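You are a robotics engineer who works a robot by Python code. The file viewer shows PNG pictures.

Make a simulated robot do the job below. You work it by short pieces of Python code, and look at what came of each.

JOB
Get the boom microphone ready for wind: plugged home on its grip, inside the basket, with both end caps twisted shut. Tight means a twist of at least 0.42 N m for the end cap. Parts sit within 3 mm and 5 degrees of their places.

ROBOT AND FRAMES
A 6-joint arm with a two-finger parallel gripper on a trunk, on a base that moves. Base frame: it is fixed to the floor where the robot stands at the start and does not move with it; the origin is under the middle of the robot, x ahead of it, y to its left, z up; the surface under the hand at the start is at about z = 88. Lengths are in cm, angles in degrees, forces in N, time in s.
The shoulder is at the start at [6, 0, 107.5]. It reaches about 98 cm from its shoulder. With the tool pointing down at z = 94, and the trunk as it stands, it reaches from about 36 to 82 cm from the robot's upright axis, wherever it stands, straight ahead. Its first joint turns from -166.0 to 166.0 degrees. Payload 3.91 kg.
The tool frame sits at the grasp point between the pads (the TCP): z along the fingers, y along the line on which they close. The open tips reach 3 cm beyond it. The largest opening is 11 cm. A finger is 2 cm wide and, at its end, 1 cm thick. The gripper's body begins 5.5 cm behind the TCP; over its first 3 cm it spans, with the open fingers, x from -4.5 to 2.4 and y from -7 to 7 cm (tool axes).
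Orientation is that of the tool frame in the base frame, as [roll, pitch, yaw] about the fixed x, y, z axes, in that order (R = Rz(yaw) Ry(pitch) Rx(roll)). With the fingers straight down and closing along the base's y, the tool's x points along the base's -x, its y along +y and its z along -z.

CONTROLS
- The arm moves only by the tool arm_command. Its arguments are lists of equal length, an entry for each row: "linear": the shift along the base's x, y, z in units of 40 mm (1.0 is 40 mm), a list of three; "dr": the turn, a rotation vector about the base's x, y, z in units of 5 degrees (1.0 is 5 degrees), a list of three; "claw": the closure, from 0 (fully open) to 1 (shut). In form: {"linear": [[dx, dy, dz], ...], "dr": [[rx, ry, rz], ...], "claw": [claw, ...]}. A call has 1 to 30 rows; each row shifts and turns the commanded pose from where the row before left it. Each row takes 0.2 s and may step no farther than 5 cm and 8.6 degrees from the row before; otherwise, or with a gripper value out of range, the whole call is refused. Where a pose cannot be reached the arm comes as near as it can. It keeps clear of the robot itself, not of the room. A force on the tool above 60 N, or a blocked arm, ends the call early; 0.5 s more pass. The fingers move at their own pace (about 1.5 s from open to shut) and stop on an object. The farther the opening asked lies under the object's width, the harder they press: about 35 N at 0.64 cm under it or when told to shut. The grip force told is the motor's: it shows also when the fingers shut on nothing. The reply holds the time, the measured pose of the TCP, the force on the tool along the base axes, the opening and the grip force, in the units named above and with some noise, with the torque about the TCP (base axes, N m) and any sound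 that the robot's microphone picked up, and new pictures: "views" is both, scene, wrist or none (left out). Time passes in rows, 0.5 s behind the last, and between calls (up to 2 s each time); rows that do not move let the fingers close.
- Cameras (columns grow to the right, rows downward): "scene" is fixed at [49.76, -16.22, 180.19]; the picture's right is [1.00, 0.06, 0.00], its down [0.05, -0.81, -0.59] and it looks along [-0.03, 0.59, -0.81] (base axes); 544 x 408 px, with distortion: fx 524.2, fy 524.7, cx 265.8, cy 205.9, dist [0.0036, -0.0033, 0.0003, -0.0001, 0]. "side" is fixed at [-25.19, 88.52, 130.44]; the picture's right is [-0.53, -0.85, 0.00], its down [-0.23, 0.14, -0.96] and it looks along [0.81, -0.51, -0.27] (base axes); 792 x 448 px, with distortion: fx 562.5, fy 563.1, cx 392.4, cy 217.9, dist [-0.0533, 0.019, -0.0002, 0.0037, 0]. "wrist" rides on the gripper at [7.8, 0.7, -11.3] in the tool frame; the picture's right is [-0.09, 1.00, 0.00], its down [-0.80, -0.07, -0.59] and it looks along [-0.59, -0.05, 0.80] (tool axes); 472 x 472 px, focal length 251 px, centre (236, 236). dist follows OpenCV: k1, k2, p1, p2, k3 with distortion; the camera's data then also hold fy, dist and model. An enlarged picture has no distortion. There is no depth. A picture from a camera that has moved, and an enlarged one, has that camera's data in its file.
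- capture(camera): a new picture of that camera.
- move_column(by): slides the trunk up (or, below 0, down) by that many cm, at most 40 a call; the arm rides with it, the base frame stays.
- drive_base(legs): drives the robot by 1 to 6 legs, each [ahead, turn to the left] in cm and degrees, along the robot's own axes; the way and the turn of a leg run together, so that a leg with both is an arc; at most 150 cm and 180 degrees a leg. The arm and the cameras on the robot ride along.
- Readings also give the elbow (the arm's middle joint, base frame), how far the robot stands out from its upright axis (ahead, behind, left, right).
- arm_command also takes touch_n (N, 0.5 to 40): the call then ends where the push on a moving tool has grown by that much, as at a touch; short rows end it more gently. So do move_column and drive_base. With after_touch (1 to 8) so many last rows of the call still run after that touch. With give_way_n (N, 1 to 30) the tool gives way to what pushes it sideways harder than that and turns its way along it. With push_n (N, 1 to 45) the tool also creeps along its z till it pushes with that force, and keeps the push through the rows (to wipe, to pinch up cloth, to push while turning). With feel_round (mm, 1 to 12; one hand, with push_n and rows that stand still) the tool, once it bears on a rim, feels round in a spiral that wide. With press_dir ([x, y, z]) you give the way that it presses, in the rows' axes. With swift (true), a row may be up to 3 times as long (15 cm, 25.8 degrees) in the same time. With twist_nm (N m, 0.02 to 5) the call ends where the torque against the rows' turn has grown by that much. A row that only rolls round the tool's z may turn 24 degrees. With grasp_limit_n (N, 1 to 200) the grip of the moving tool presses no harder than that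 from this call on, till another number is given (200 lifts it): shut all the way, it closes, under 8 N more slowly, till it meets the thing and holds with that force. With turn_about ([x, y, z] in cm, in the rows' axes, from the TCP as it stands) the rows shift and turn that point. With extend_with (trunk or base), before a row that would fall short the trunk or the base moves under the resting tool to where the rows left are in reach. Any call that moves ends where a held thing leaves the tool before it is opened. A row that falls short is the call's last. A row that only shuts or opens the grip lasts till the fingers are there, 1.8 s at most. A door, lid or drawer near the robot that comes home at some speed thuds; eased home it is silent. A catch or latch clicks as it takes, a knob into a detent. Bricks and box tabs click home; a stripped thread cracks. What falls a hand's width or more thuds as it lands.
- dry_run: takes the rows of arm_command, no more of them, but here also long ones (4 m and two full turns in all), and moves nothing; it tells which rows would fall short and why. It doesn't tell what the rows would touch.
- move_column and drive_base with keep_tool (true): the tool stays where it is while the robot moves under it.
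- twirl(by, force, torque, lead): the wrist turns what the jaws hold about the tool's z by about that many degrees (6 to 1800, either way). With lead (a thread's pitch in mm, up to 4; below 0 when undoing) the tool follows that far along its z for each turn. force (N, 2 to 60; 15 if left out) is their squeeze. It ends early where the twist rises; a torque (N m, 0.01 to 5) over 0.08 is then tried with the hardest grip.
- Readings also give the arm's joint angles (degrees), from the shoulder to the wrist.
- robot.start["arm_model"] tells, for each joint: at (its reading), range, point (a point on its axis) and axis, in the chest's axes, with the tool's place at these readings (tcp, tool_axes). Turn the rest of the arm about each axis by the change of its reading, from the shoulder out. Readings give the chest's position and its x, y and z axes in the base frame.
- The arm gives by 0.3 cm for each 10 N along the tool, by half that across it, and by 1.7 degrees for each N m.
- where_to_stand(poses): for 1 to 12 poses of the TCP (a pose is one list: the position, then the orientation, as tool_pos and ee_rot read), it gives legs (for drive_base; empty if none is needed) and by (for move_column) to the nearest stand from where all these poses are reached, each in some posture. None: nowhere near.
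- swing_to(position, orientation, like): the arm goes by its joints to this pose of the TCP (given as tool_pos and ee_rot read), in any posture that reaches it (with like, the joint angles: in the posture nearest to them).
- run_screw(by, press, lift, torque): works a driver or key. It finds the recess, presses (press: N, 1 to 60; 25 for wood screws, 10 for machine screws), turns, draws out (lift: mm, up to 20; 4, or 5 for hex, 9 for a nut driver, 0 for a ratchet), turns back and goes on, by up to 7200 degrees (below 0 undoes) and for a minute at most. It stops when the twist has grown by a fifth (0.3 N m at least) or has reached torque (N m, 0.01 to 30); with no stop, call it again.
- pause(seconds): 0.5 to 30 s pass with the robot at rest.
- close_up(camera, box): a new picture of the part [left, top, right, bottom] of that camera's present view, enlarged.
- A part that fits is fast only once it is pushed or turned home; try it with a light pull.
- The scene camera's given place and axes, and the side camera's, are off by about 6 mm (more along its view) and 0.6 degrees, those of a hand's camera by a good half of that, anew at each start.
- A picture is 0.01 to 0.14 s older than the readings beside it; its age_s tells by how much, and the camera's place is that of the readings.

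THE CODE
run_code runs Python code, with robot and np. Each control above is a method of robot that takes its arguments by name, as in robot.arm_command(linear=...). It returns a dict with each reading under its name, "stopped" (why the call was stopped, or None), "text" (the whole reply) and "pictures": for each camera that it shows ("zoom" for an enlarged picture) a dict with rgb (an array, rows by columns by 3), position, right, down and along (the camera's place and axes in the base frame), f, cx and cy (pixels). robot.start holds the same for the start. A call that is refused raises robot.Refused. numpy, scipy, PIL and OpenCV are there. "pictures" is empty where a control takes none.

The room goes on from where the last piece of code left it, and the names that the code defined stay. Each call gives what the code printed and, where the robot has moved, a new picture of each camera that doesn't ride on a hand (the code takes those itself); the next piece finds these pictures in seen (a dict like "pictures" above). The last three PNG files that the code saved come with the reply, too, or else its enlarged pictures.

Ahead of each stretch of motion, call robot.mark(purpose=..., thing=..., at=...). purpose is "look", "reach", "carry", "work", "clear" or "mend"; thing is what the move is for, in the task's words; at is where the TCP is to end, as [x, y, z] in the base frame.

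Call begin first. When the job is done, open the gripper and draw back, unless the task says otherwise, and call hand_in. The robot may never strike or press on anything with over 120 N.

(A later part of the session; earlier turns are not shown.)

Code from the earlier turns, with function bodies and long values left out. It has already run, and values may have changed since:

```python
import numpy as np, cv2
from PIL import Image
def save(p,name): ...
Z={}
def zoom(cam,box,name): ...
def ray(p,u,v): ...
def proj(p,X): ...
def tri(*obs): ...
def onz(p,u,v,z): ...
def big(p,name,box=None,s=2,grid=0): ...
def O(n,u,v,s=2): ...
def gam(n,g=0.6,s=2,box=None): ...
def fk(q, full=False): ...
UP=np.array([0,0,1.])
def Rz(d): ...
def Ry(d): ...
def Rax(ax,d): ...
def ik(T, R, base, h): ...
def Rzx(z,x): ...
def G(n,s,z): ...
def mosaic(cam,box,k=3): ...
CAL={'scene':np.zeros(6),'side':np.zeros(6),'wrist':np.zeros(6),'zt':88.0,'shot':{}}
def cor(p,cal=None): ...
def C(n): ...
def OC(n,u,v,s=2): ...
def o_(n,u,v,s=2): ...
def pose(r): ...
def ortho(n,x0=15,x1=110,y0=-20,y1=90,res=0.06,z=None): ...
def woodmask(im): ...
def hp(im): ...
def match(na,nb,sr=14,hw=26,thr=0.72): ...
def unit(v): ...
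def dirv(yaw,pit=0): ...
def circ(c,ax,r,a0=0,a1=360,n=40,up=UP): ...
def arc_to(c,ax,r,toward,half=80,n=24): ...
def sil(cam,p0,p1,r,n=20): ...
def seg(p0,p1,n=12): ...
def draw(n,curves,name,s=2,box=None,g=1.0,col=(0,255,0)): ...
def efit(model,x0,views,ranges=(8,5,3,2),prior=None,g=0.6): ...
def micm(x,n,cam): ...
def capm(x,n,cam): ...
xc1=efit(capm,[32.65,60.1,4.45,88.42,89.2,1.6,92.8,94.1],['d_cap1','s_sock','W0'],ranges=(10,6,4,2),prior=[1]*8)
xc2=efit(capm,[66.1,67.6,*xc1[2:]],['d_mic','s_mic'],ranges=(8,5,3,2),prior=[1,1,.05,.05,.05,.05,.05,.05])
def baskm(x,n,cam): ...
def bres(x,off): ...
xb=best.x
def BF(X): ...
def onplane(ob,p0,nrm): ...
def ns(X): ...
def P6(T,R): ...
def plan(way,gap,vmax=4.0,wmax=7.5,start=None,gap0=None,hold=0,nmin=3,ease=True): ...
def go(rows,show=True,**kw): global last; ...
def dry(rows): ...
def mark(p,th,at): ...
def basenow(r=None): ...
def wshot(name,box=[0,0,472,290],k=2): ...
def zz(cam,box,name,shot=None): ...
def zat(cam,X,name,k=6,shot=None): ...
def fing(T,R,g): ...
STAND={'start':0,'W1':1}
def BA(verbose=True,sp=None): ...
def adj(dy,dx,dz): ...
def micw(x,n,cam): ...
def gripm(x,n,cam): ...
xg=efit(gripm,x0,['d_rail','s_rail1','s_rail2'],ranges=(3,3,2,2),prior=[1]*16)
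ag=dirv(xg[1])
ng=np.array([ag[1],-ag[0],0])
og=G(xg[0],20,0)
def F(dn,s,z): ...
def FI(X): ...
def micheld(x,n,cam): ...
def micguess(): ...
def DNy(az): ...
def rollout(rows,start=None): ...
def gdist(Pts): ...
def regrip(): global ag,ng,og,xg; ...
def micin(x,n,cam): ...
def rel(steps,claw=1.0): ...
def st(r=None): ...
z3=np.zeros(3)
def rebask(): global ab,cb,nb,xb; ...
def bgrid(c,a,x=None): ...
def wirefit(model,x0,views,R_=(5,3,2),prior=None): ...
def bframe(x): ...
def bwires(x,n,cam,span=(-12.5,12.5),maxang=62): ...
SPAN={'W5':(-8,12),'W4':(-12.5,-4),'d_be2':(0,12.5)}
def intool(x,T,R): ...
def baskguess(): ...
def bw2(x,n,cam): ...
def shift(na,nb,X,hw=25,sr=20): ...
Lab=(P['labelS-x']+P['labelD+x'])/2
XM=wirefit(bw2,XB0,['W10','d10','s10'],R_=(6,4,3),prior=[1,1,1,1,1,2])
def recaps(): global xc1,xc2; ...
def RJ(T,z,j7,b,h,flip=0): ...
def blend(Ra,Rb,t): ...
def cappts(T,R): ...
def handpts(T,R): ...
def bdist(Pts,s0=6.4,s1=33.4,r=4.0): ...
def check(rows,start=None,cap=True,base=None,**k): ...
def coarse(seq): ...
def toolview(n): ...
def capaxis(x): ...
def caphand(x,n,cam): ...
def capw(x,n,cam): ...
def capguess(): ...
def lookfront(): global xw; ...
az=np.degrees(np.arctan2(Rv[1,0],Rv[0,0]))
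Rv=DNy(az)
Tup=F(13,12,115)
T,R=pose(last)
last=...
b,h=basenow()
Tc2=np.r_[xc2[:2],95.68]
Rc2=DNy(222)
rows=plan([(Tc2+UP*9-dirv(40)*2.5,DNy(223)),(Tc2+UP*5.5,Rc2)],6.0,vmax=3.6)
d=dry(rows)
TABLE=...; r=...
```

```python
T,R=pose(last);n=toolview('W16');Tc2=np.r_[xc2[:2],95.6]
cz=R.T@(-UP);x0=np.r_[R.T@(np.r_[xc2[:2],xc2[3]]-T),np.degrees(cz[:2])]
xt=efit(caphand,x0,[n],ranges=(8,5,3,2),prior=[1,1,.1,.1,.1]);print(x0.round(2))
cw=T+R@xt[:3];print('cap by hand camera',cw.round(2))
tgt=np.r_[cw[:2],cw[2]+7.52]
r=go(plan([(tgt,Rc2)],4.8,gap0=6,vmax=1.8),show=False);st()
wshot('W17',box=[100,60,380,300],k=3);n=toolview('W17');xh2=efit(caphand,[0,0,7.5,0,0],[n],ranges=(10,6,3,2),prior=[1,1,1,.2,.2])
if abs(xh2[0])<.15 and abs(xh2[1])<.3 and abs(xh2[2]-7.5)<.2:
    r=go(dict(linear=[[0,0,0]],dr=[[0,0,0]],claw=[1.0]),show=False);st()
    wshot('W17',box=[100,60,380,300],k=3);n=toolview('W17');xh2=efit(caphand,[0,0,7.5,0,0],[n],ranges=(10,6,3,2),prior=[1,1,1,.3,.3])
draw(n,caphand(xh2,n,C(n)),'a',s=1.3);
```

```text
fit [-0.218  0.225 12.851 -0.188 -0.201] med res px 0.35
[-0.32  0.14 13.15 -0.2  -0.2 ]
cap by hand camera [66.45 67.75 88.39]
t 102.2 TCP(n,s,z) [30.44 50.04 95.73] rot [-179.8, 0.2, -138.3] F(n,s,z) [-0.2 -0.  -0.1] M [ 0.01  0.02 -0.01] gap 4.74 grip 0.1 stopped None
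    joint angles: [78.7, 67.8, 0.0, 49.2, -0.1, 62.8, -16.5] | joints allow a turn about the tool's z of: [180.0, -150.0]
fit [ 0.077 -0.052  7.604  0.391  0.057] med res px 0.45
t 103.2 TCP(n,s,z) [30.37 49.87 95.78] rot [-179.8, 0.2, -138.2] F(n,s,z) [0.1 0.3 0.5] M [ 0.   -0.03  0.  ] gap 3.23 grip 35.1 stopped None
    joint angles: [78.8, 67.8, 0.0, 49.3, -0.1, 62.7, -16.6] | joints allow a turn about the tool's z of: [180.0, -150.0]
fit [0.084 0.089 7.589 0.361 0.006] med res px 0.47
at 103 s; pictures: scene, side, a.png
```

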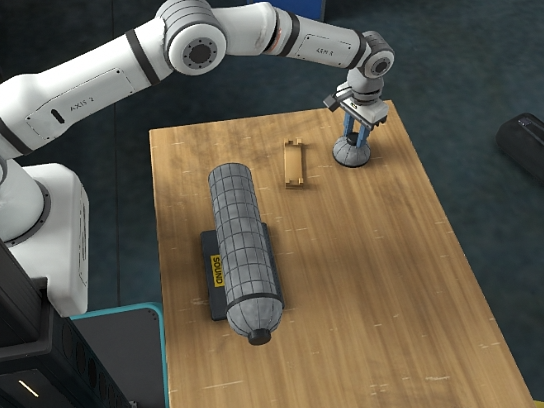

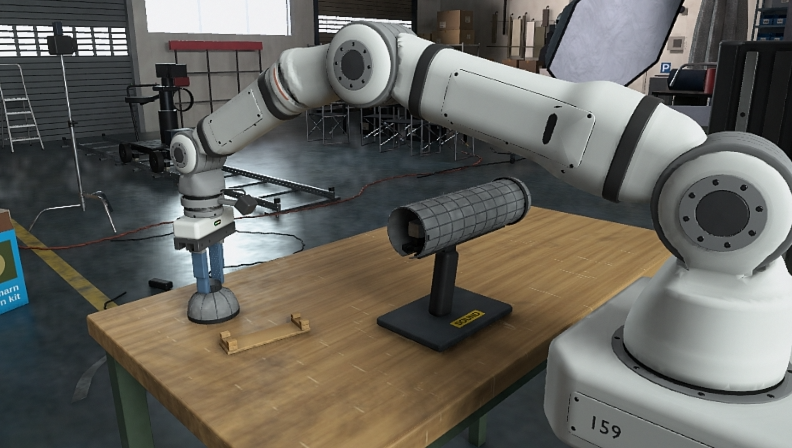

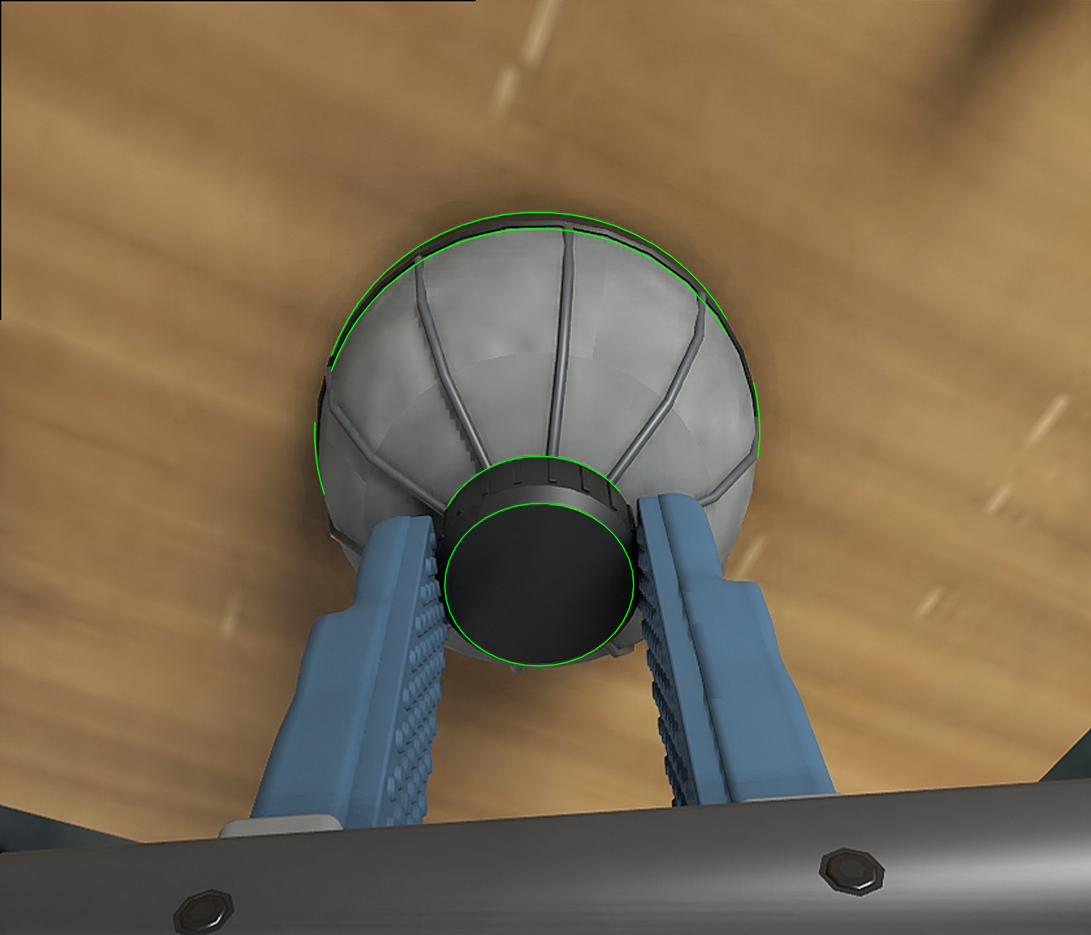

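```python
XB0=XM.copy();XB0[:3]+=ag*.15;SPAN.update({'d15':(-11,12.8),'s15':(-11,10),'s17':(2,12.8),'d17':(2,12.8)})
zat('scene',F(0,31,105.6),'s17',6);zat('side',F(0,30,104.5),'d17',6)
XM2=wirefit(bw2,XB0,['d15','s15','s17','d17'],R_=(6,4,3),prior=[1,1,1,1,1,3])
c,a,e1,e2=bframe(XM2);print('centre',FI(c),'front',FI(c-a*xb[5]/2),'rear',FI(c+a*xb[5]/2))
print('stand',shift('D0','d9b',Lab));zat('side',F(0,22,91),'d17b',4);print('stand now',shift('D0','d17b',Lab))
rear=c+a*xb[5]/2
T,R=pose(last);Rr=Rax(ng,-90)@Rc2;print(Rr[:,2],-ag)
Rr=Rzx(-ag,Rr[:,0]);Tr=rear+ag*(1.6+7.62)-Rr@np.array([.07,.05,0])
wayR=[(T+UP*4.5,R),(F(17,47.5,105),blend(Rc2,Rr,.42)),(F(4,44.3,106),blend(Rc2,Rr,.9)),(Tr,Rr)]
rowsR=plan(wayR,0,vmax=3.6,wmax=7);check(rowsR,s1=33.5);dry(rowsR)
Te=Tr-ag*2.4
dry(coarse(wayR+[(Te,Rr)]+[(Te,Rax(-ag,k)@Rr) for k in range(15,121,15)]+[(Te+ag*5,Rax(-ag,80)@Rr)]))
draw('s17',[k for k,_ in bw2(XM2,'s17',C('s17'))]+[circ(rear,a,xb[4])],'a',s=1.5);draw('d17',[k for k,_ in bw2(XM2,'d17',C('d17'))]+[circ(rear,a,xb[4])],'b',s=1.5);
```

```text
wirefit [ 44.145  31.571 105.575 103.808  -0.023   0.118] 0.25
centre [  0.05  20.06 105.58] front [  0.07   6.68 105.58] rear [  0.04  33.43 105.57]
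stand (array([-2.91,  1.82,  0.96]), array([-0.02,  0.22]))
stand now (array([-2.92,  1.81,  0.95]), array([-0.01,  0.22]))
[ 0.23784259 -0.97130371 -0.        ] [ 0.23784259 -0.97130371 -0.        ]
[30.37 49.87 96.91] cap 30.1 hand 21.0 [ 79.  67.   0.  50.  -0.  63. -17.]
[30.37 49.87 99.16] cap 29.3 hand 21.2 [ 79.  65.   0.  50.  -0.  65. -17.]
[ 30.01  49.81 101.24] cap 27.9 hand 21.7 [ 78.  63.   0.  50.  -5.  68. -14.]
[ 28.36  49.54 102.43] cap 25.6 hand 21.4 [ 76.  61.   0.  54. -12.  68.  -9.]
[ 25.78  49.11 103.38] cap 22.5 hand 20.5 [ 74.  57.   0.  61. -18.  68.  -4.]
[ 22.75  48.58 104.11] cap 19.0 hand 19.4 [ 72.  53.   0.  69. -25.  68.   2.]
[ 19.71  48.03 104.63] cap 15.7 hand 18.7 [ 70.  50.   0.  76. -31.  69.   8.]
[ 17.13  47.53 104.98] cap 12.8 hand 16.8 [ 68.  48.   0.  81. -36.  71.  13.]
[ 15.08  47.1  105.24] cap 10.4 hand 14.9 [ 66.  48.   0.  85. -41.  74.  18.]
[ 13.18  46.71 105.46] cap 8.3 hand 13.2 [ 64.  48.   0.  88. -45.  78.  22.]
[ 11.35  46.32 105.66] cap 6.4 hand 11.7 [ 62.  48.   0.  90. -49.  82.  26.]
[  9.51  45.89 105.81] cap 4.8 hand 10.4 [ 61.  49.   0.  93. -52.  86.  29.]
[  7.58  45.39 105.93] cap 3.6 hand 9.2 [ 59.  50.   0.  96. -54.  90.  33.]
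[  5.46  44.77 105.99] cap 2.9 hand 8.1 [ 58.  50.   0.  99. -56.  94.  36.]
[  3.05  43.95 105.95] cap 2.3 hand 7.2 [ 57.  51.   0. 103. -57.  97.  41.]
[  1.12  43.1  105.72] cap 1.8 hand 6.5 [ 57.  52.   0. 107. -58.  99.  44.]
[  0.13  42.65 105.58] cap 1.5 hand 6.2 [ 57.  53.   0. 108. -58. 100.  46.]
17 every row is in reach
14 every row is in reach
at 103 s; pictures: scene, side, a.png, b.png
```

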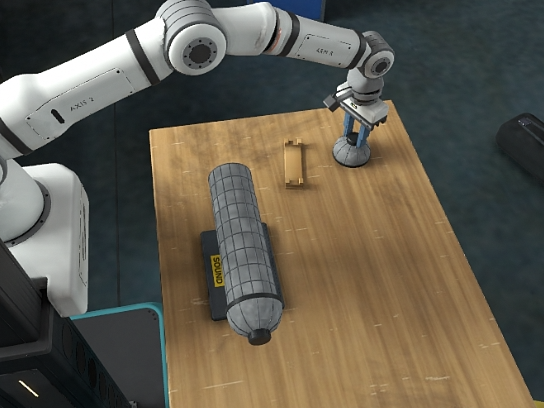

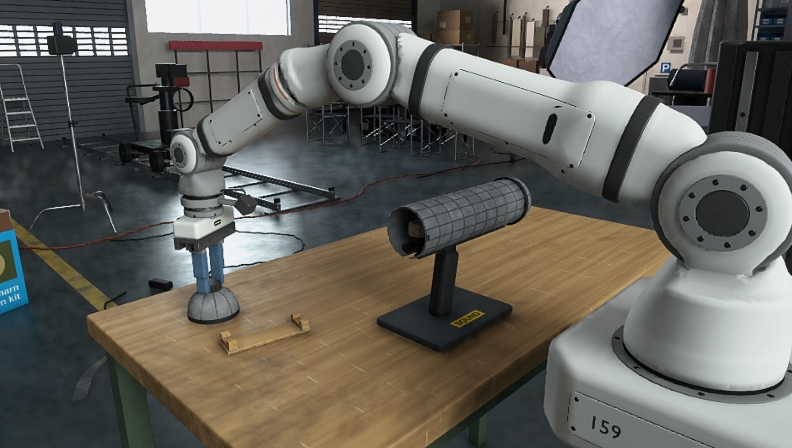

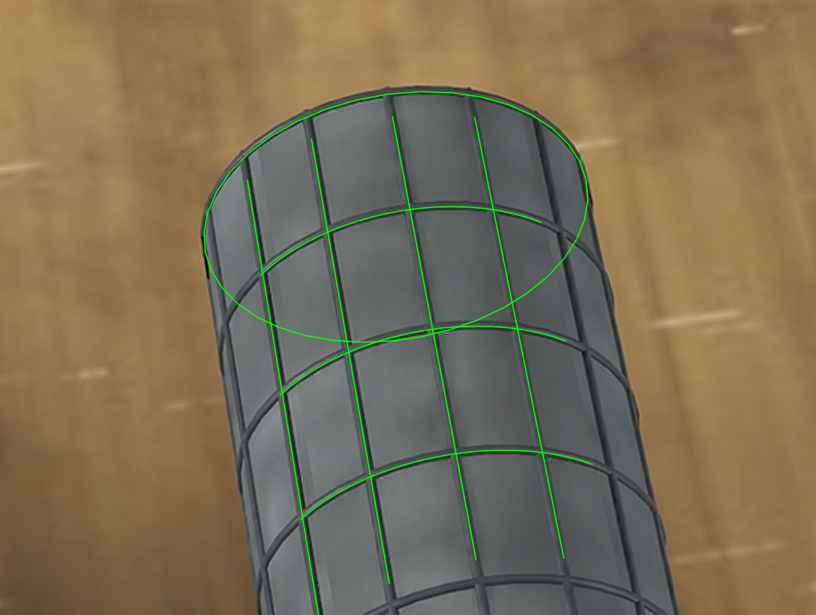

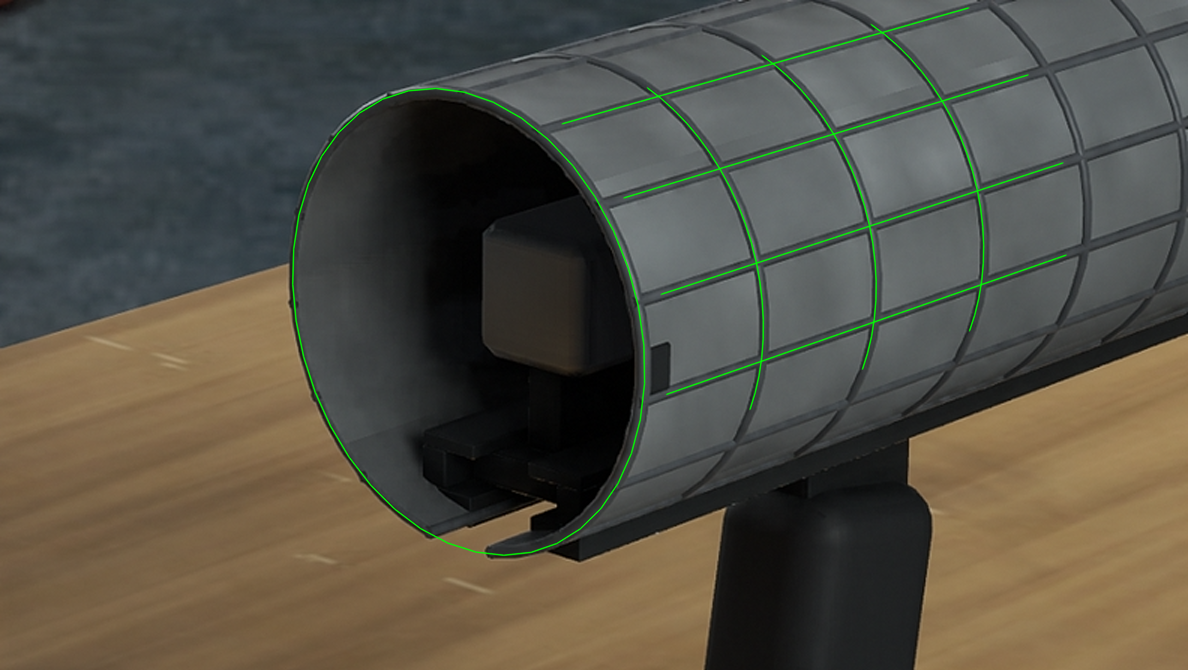

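```python
mark('carry','second end cap',Tr)
r=go(rowsR,show=False);st()
wshot('W18',box=[100,20,380,290],k=3);STAND['W18']=2
n=toolview('W18');xh2=efit(caphand,xh2,[n],ranges=(8,5,3,2),prior=[1,1,1,1,1])
zat('side',F(0,35,105.6),'d18',5);zat('scene',F(0,35,105.6),'s18',6)
def capguess():
    T,R=pose(last);z=R[:,2];return np.r_[T+R@np.array([.07,.05,7.62]),np.degrees(np.arctan2(z[1],z[0])),np.degrees(np.arcsin(z[2]))]
x0=capguess();print(FI(x0[:3]),x0[3:])
draw(n,caphand(xh2,n,C(n)),'W18',s=1.3)
for n in('d18','s18'): draw(n,capw(x0,n,C(n)),n,s=1.7,g=.6)
```

```text
t 107.1 TCP(n,s,z) [ -0.06  42.75 105.66] rot [-90.2, -27.9, -166.0] F(n,s,z) [-0.3  0.3 -0.9] M [ 0.    0.   -0.04] gap 3.23 grip 34.2 stopped None
    joint angles: [56.4, 52.6, 0.0, 108.1, -57.8, 100.4, 45.9] | joints allow a turn about the tool's z of: [120.0, -210.0]
fit [0.098 0.093 7.701 0.903 0.064] med res px 0.37
[ -0.12  35.13 105.63] [-76.09358626  -0.17675305]
at 107 s; pictures: scene, side, W18.png, d18.png, s18.png
```

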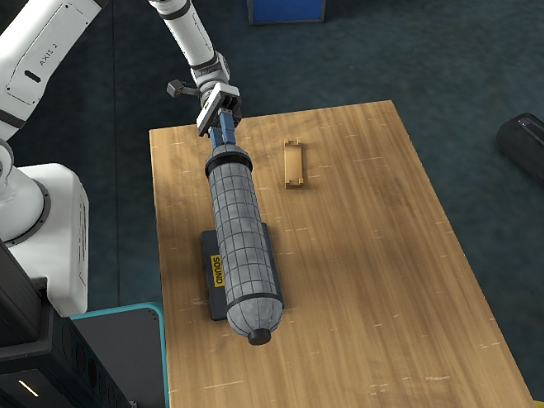

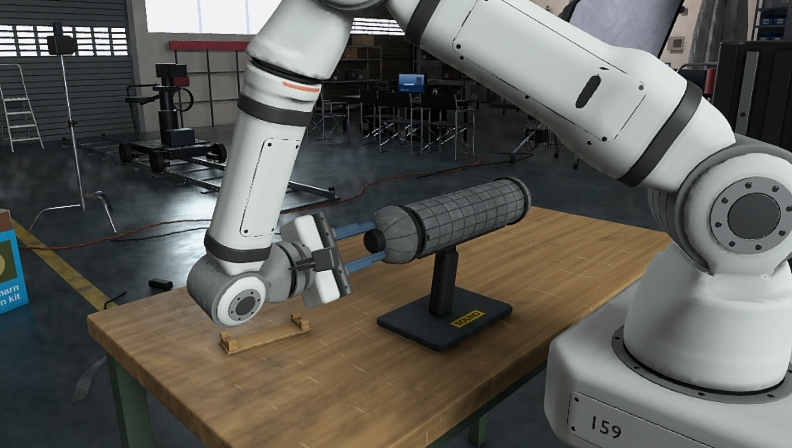

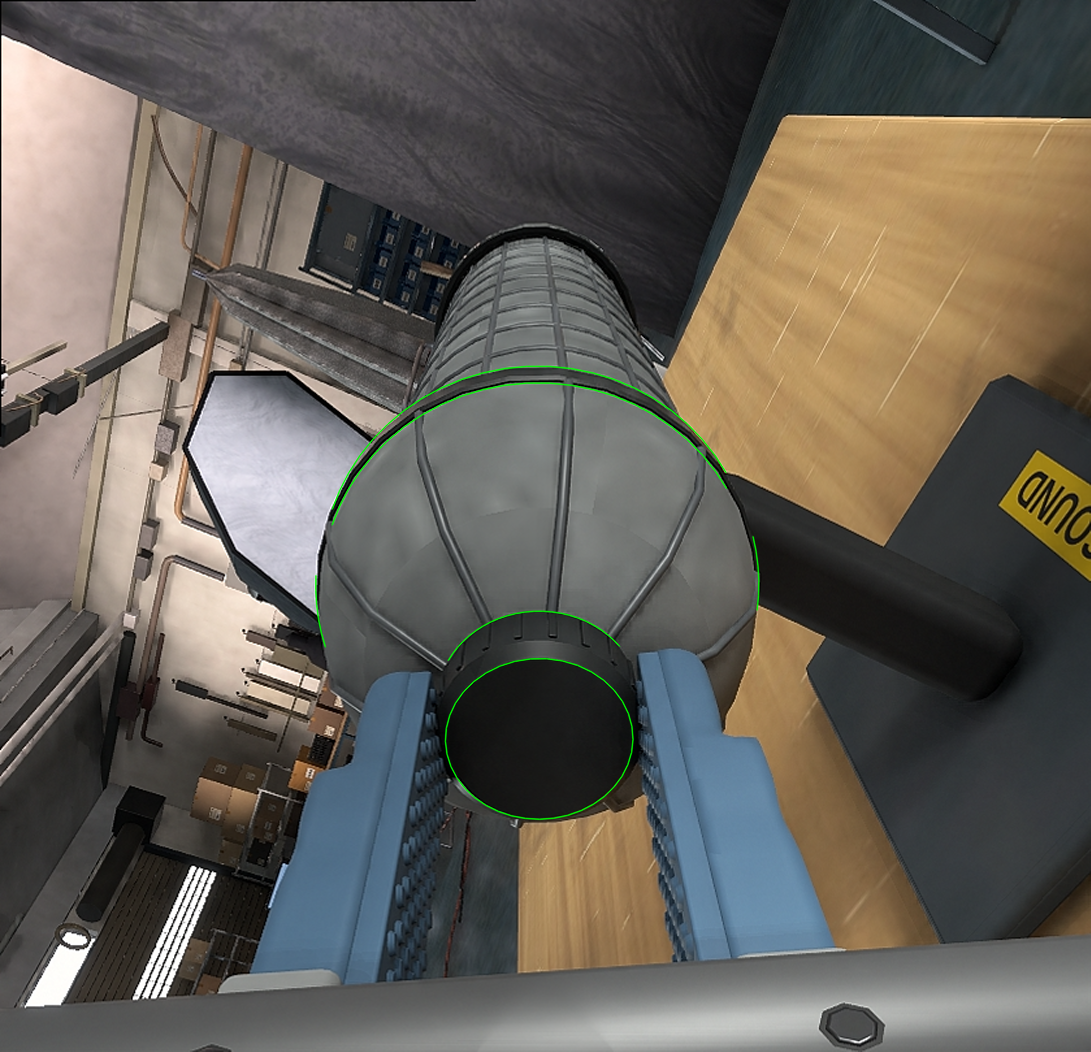

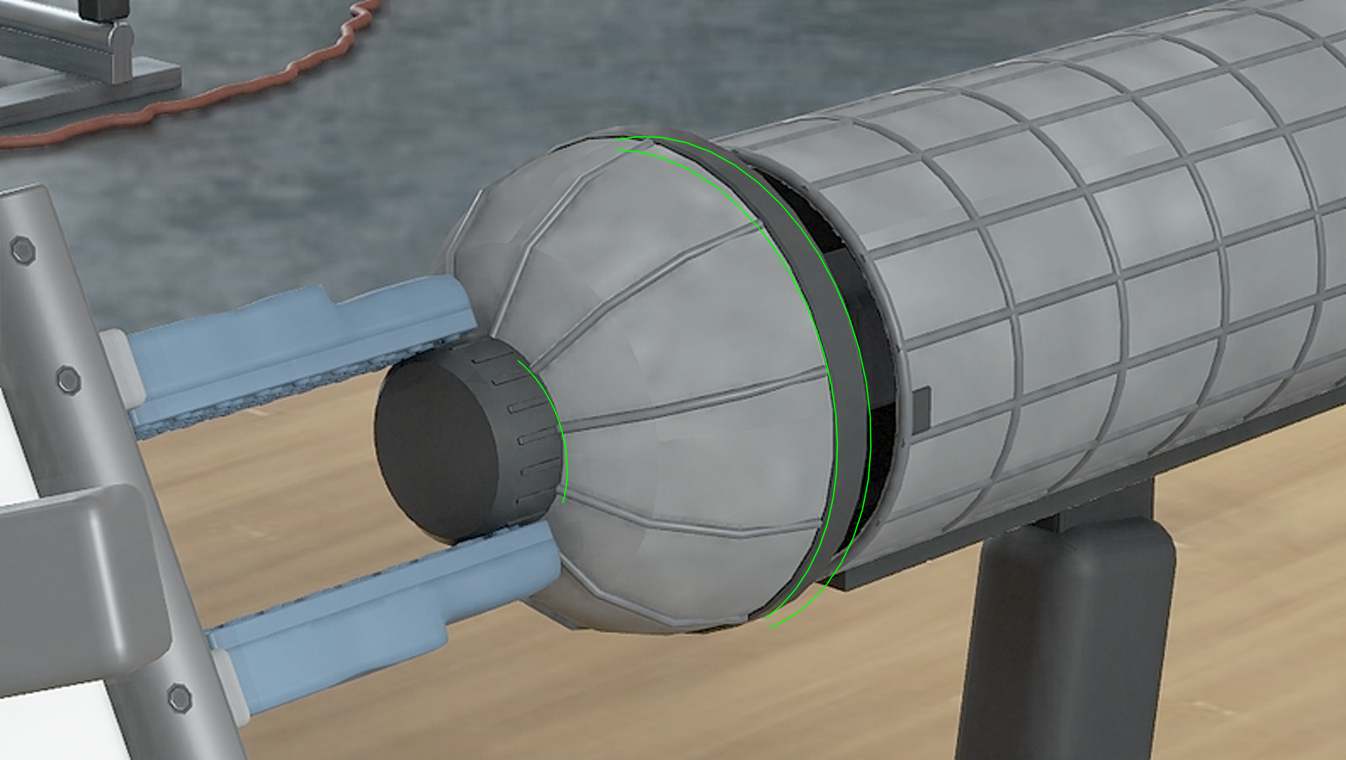

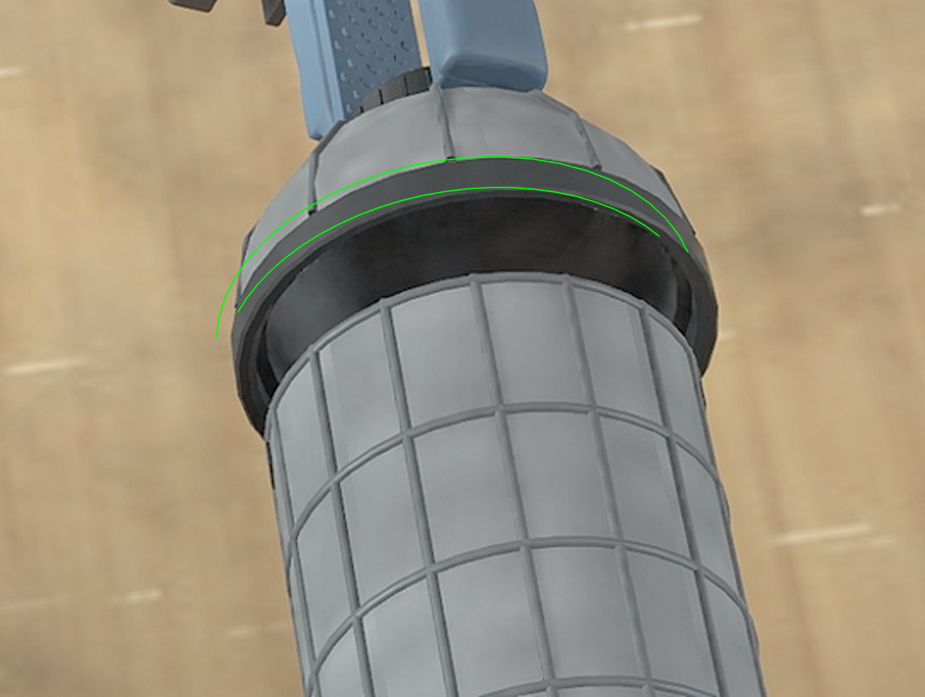

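```python
def capr(x,n,cam):
    c=x[:3];z=dirv(x[3],x[4]);Rr,z0,z1,rk,zk0,zk1=xc1[2:8];v=cam['position']-c;Rr-=.02
    if cam['cam']=='scene': return [arc_to(c-z*(z1-z0),z,Rr,v,60),arc_to(c,z,Rr,-ng-.35*UP,14,8),arc_to(c,z,Rr,ng-.1*UP,14,8)]
    return [arc_to(c,z,Rr,v,85),arc_to(c-z*(z1-z0),z,Rr-.1,v,75),arc_to(c-z*(zk0-z0),z,rk,v,45),arc_to(c-z*(zk1-z0-.22),z,rk-.02,-v,50)]
x0=capguess();x0[:3]+=ng*.22+UP*.15-ag*.15
xw=efit(capr,x0,['d18','s18'],ranges=(6,4,3,2),prior=[1,1,1,.7,.7]);print('rim',FI(xw[:3]),xw[3]+180-xg[1],xw[4],'target',FI(rear))
for n in('d18','s18'): draw(n,capr(xw,n,C(n)),n,s=1.7,g=.6)
```

```text
fit [ 40.681  46.063 105.766 -76.058  -0.005] med res px 0.25
rim [  0.14  34.96 105.77] 0.18235125336687474 -0.005311485854228788 target [  0.04  33.43 105.57]
at 107 s; pictures: d18.png, s18.png
```

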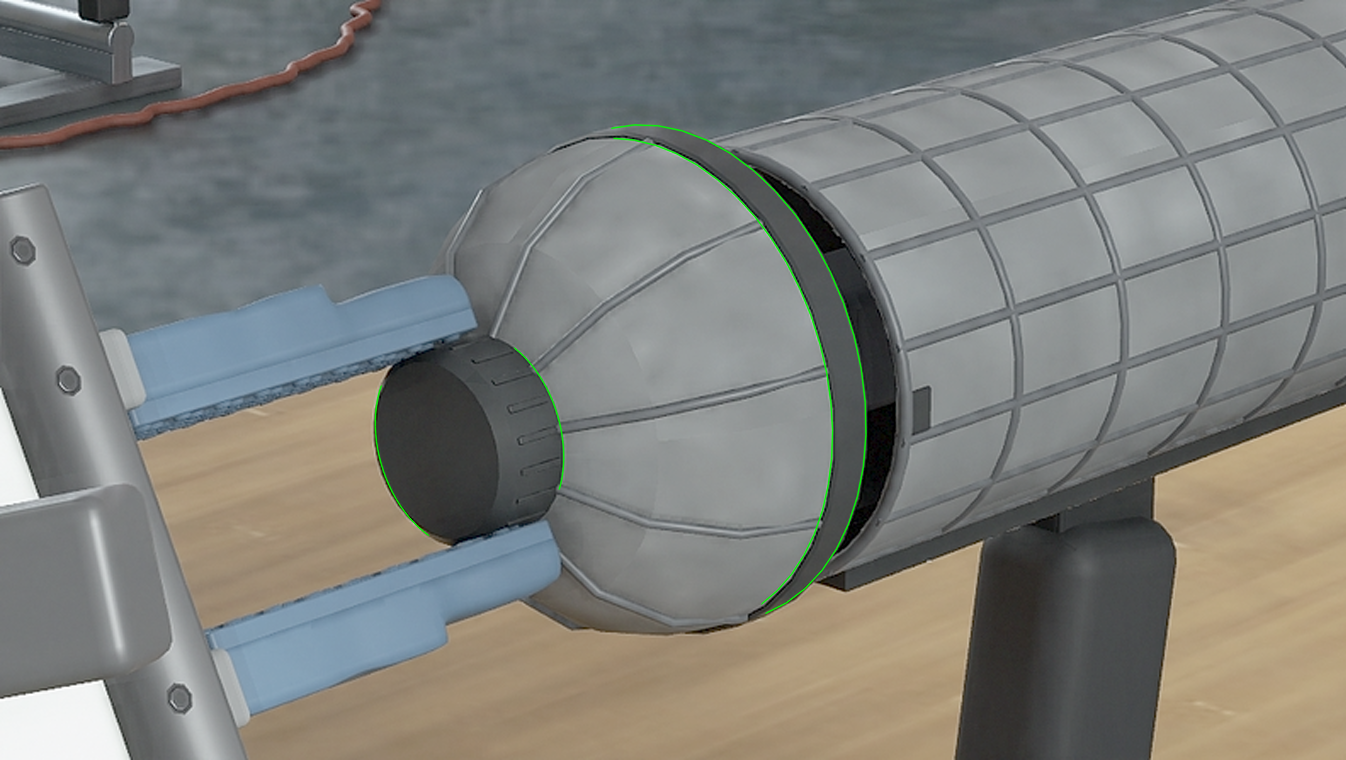

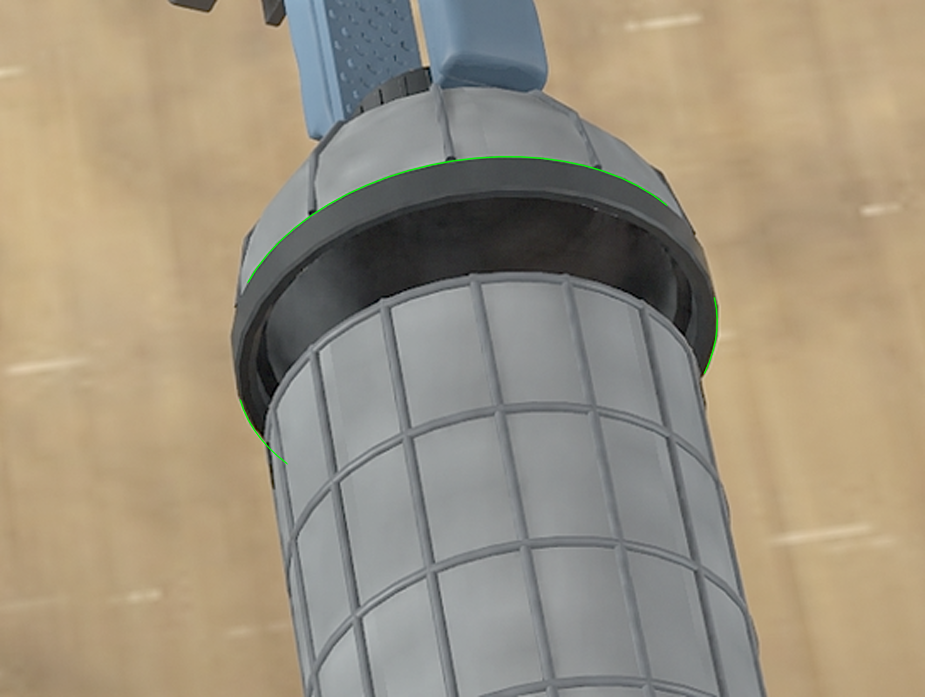

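```python
mark('work','second end cap',F(.05,40.35,105.57))
r=go(rel([(-ag*.9-UP*.19-ng*.1,z3,2),(-ag*.6,z3,2),(-ag*.85,z3,5)]),show=False,touch_n=4);st()
def lookrear(prev):
    global xw,XM3
    zat('side',F(0,30,105.6),'d18',4.5);zat('scene',F(0,31,105.6),'s18',5)
    xw=efit(capr,prev,['d18','s18'],ranges=(8,5,3,2),prior=[1,1,1,.7,.7]);print('rim',FI(xw[:3]),xw[3]+180-xg[1],xw[4])
    SPAN.update({'d18':(-2,11),'s18':(4,11.5)})
    XM3=wirefit(bw2,XM2,['d18','s18'],R_=(9,5,3),prior=[1,1,1,1,1,5]);c,a,e1,e2=bframe(XM3);print('basket centre',FI(c),'rear',FI(c+a*xb[5]/2),'roll',XM3[5].round(1),'overlap',((c+a*xb[5]/2-xw[:3])@ag).round(2))
    for n in('d18','s18'): draw(n,capr(xw,n,C(n))+[k for k,_ in bw2(XM3,n,C(n))],n,s=1.7,g=.6)
x0=xw.copy();x0[:3]+=-ag*2.35-UP*.19-ng*.1
lookrear(x0)
```

```text
t 109.5 TCP(n,s,z) [  0.01  40.76 105.47] rot [-90.2, -27.9, -166.0] F(n,s,z) [ 0.2 -1.1  1.1] M [ 0.01 -0.    0.02] gap 3.2 grip 34.7 stopped stopped in row 9: the force on the tool changed by as much as was asked; the commanded pose now lies on the row's line, as far along as the tool got
    joint angles: [58.4, 52.1, 0.0, 110.3, -59.5, 98.9, 47.0] | joints allow a turn about the tool's z of: [120.0, -210.0] | stopped in row 9: the force on the tool changed by as much as was asked; the commanded pose now lies on the row's line, as far along as the tool got
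fit [ 41.08   44.011 105.58  -76.391   0.002] med res px 0.25
rim [  0.04  32.87 105.58] -0.15035891469248952 0.002453928717861049
wirefit [ 44.102  31.553 105.573 103.556  -0.007   0.204] 0.24
basket centre [  0.01  20.05 105.57] rear [  0.06  33.43 105.57] roll 0.2 overlap 0.56
at 110 s; pictures: scene, side, d18.png, s18.png
```

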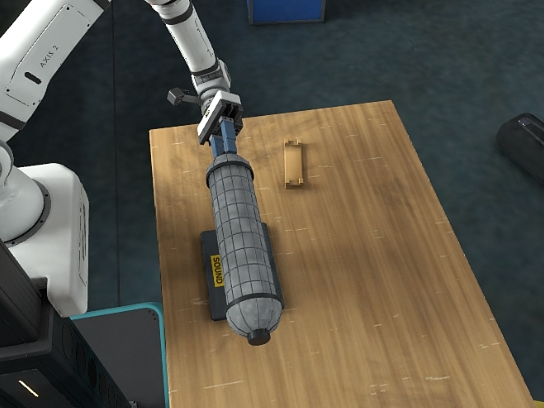

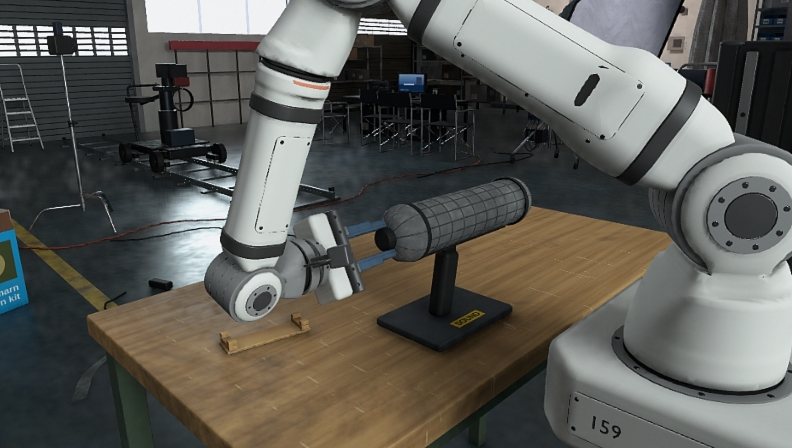

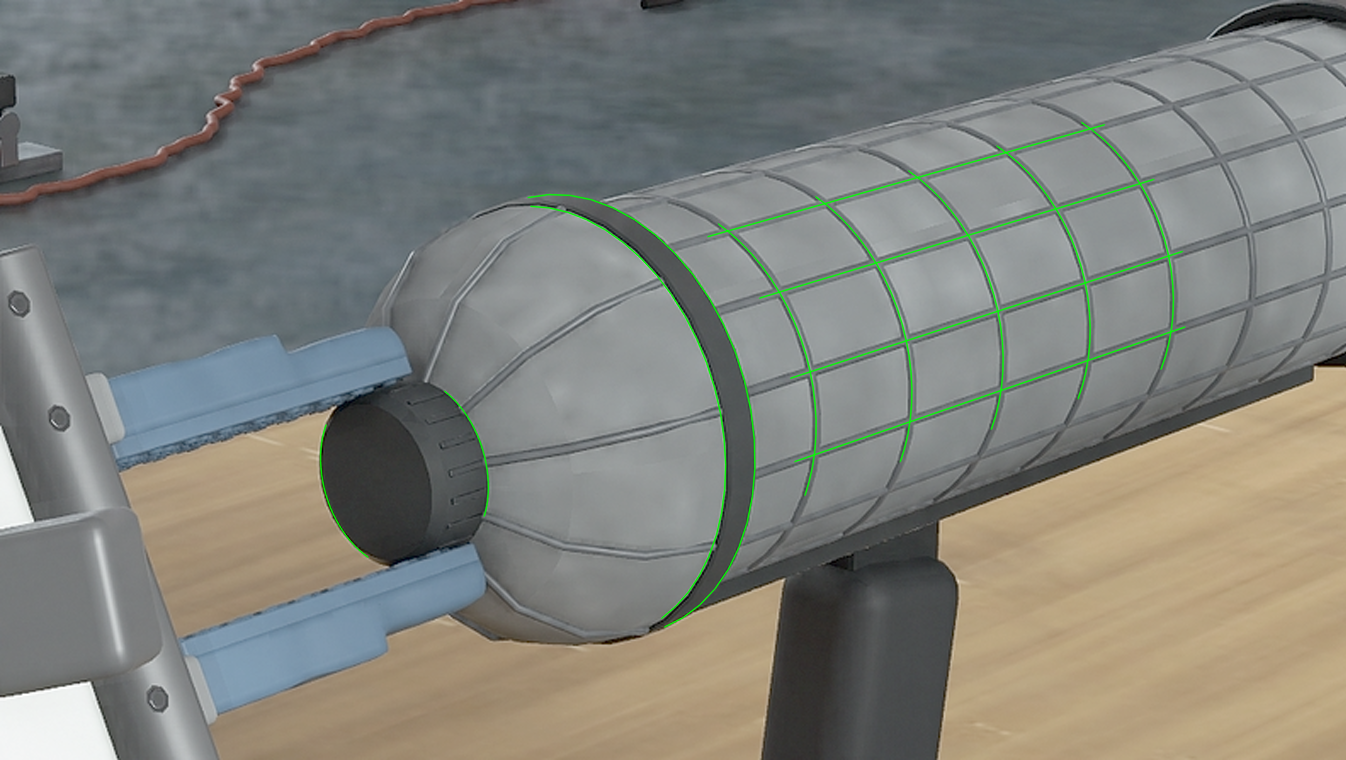

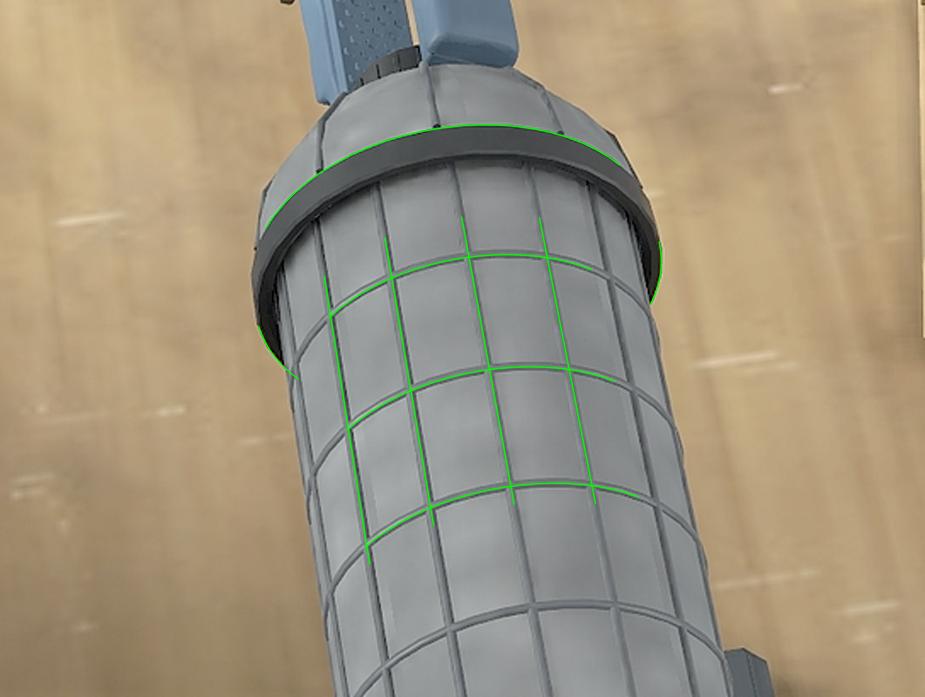

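```python
mark('work','second end cap',pose(last)[0])
j0=last['joint angles'][6]
r=go(rel([(z3,-ag*48,6),(z3,-ag*8,2),(z3,-ag*40,20)]),show=False,twist_nm=0.65);st();print('turned',last['joint angles'][6]-j0)
lookrear(xw)
```

```text
t 113.7 TCP(n,s,z) [  0.02  40.7  105.69] rot [-89.5, 37.1, -165.9] F(n,s,z) [0.4 0.  0.1] M [-0.09  0.    0.09] gap 3.24 grip 35.1 stopped stopped in row 15: the torque grew by the amount asked; the commanded pose is now the measured one
    joint angles: [58.4, 52.2, 0.0, 110.4, -59.7, 99.4, 112.1] | joints allow a turn about the tool's z of: [60.0, -280.0] | stopped in row 15: the torque grew by the amount asked; the commanded pose is now the measured one
turned 65.1
fit [ 41.004  43.939 105.615 -76.443   0.163] med res px 0.25
rim [ -0.06  32.82 105.62] -0.2019324611852653 0.16289757370552463
wirefit [ 44.031  31.547 105.598 103.642  -0.     -1.117] 0.26
basket centre [ -0.06  20.06 105.6 ] rear [ -0.03  33.44 105.6 ] roll -1.1 overlap 0.62
at 114 s; pictures: scene, side, d18.png, s18.png
```

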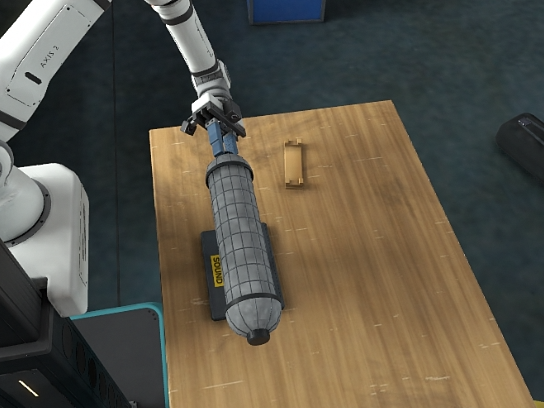

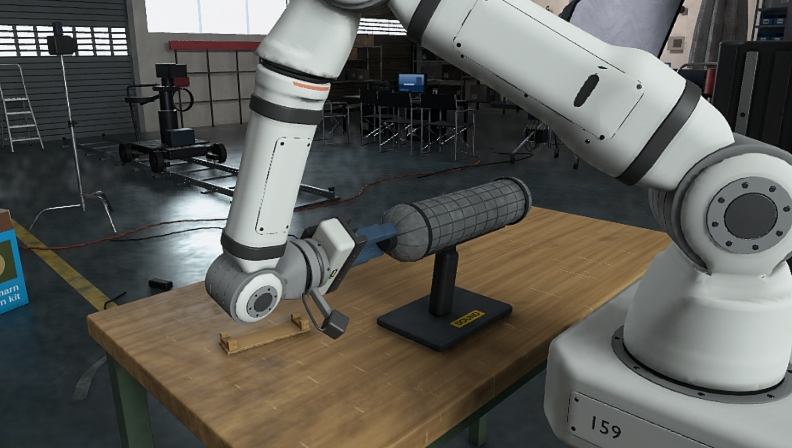

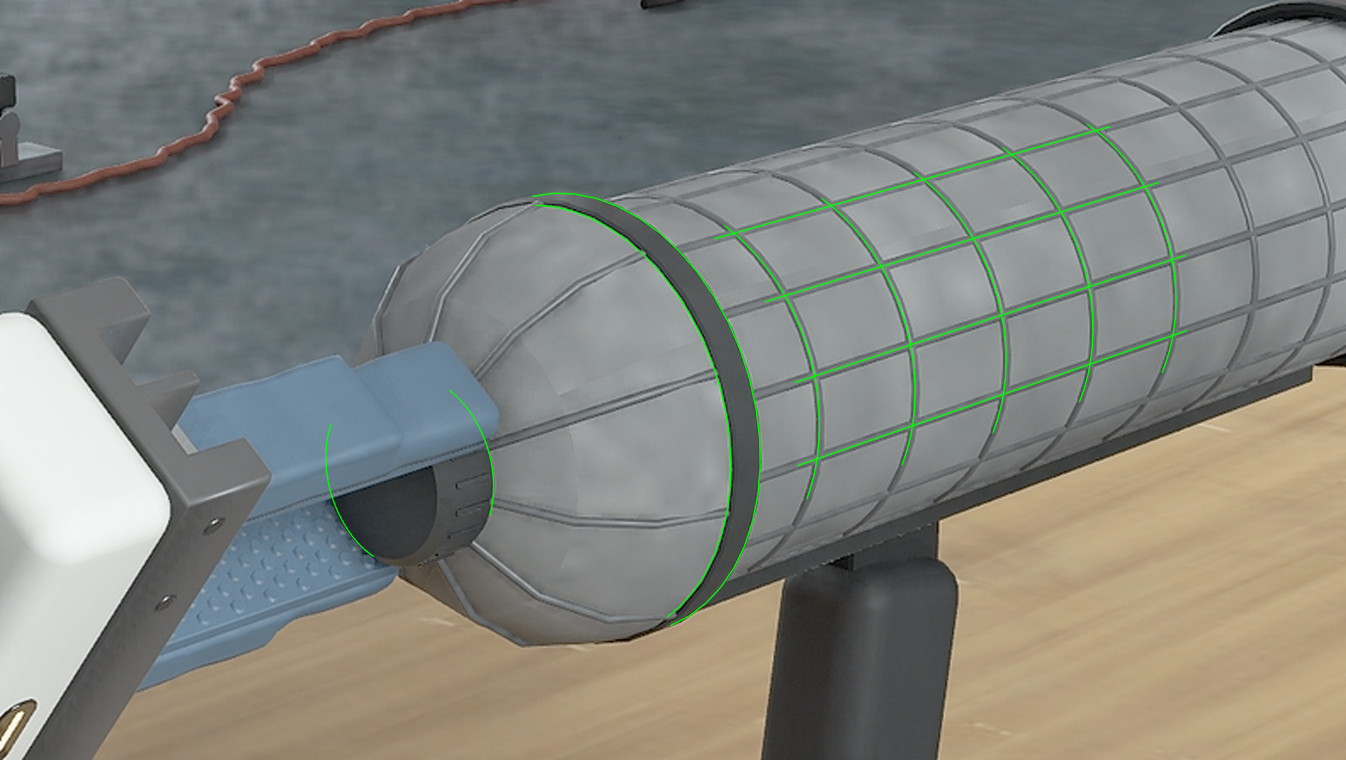

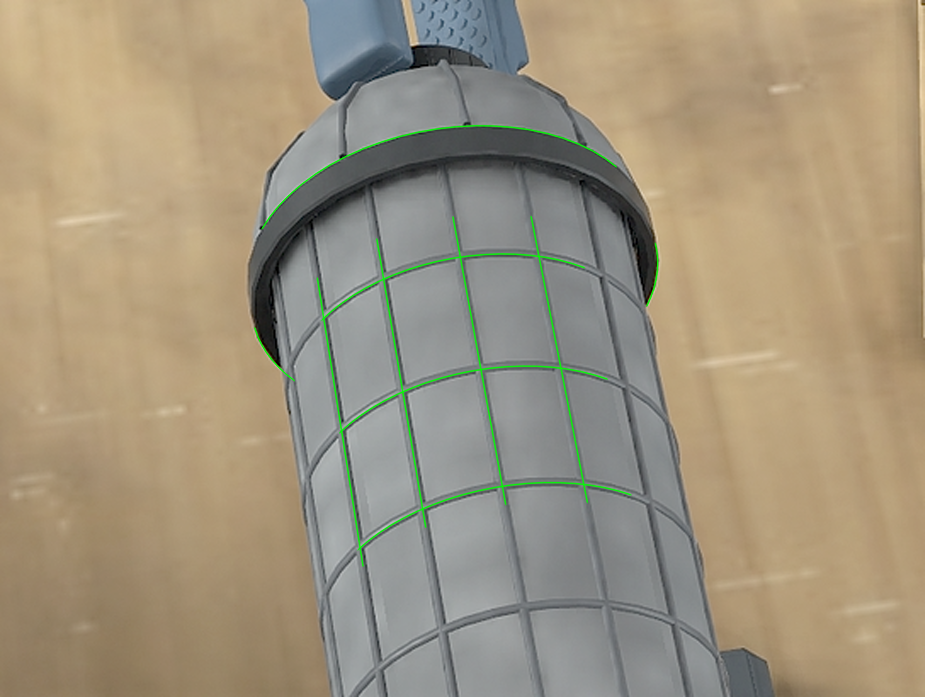

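```python
zat('scene',F(0,35,107),'s19a',8)
r=go(rel([(z3,-ag*4.5,3)]),show=False);st()
zat('scene',F(0,35,107),'s19b',8)
Image.fromarray(np.hstack([Z['s19a']['rgb'],Z['s19b']['rgb']])).resize((1632,615),Image.BICUBIC).save('a.png')
```

```text
t 114.7 TCP(n,s,z) [ -0.03  40.69 105.73] rot [-89.9, 40.4, -166.4] F(n,s,z) [-0.4  2.4  2.5] M [ 0.07  0.65 -0.06] gap 3.21 grip 34.7 stopped None
    joint angles: [58.5, 52.0, 0.0, 110.4, -59.4, 99.2, 115.2] | joints allow a turn about the tool's z of: [50.0, -280.0]
at 115 s; pictures: scene, side, a.png
```

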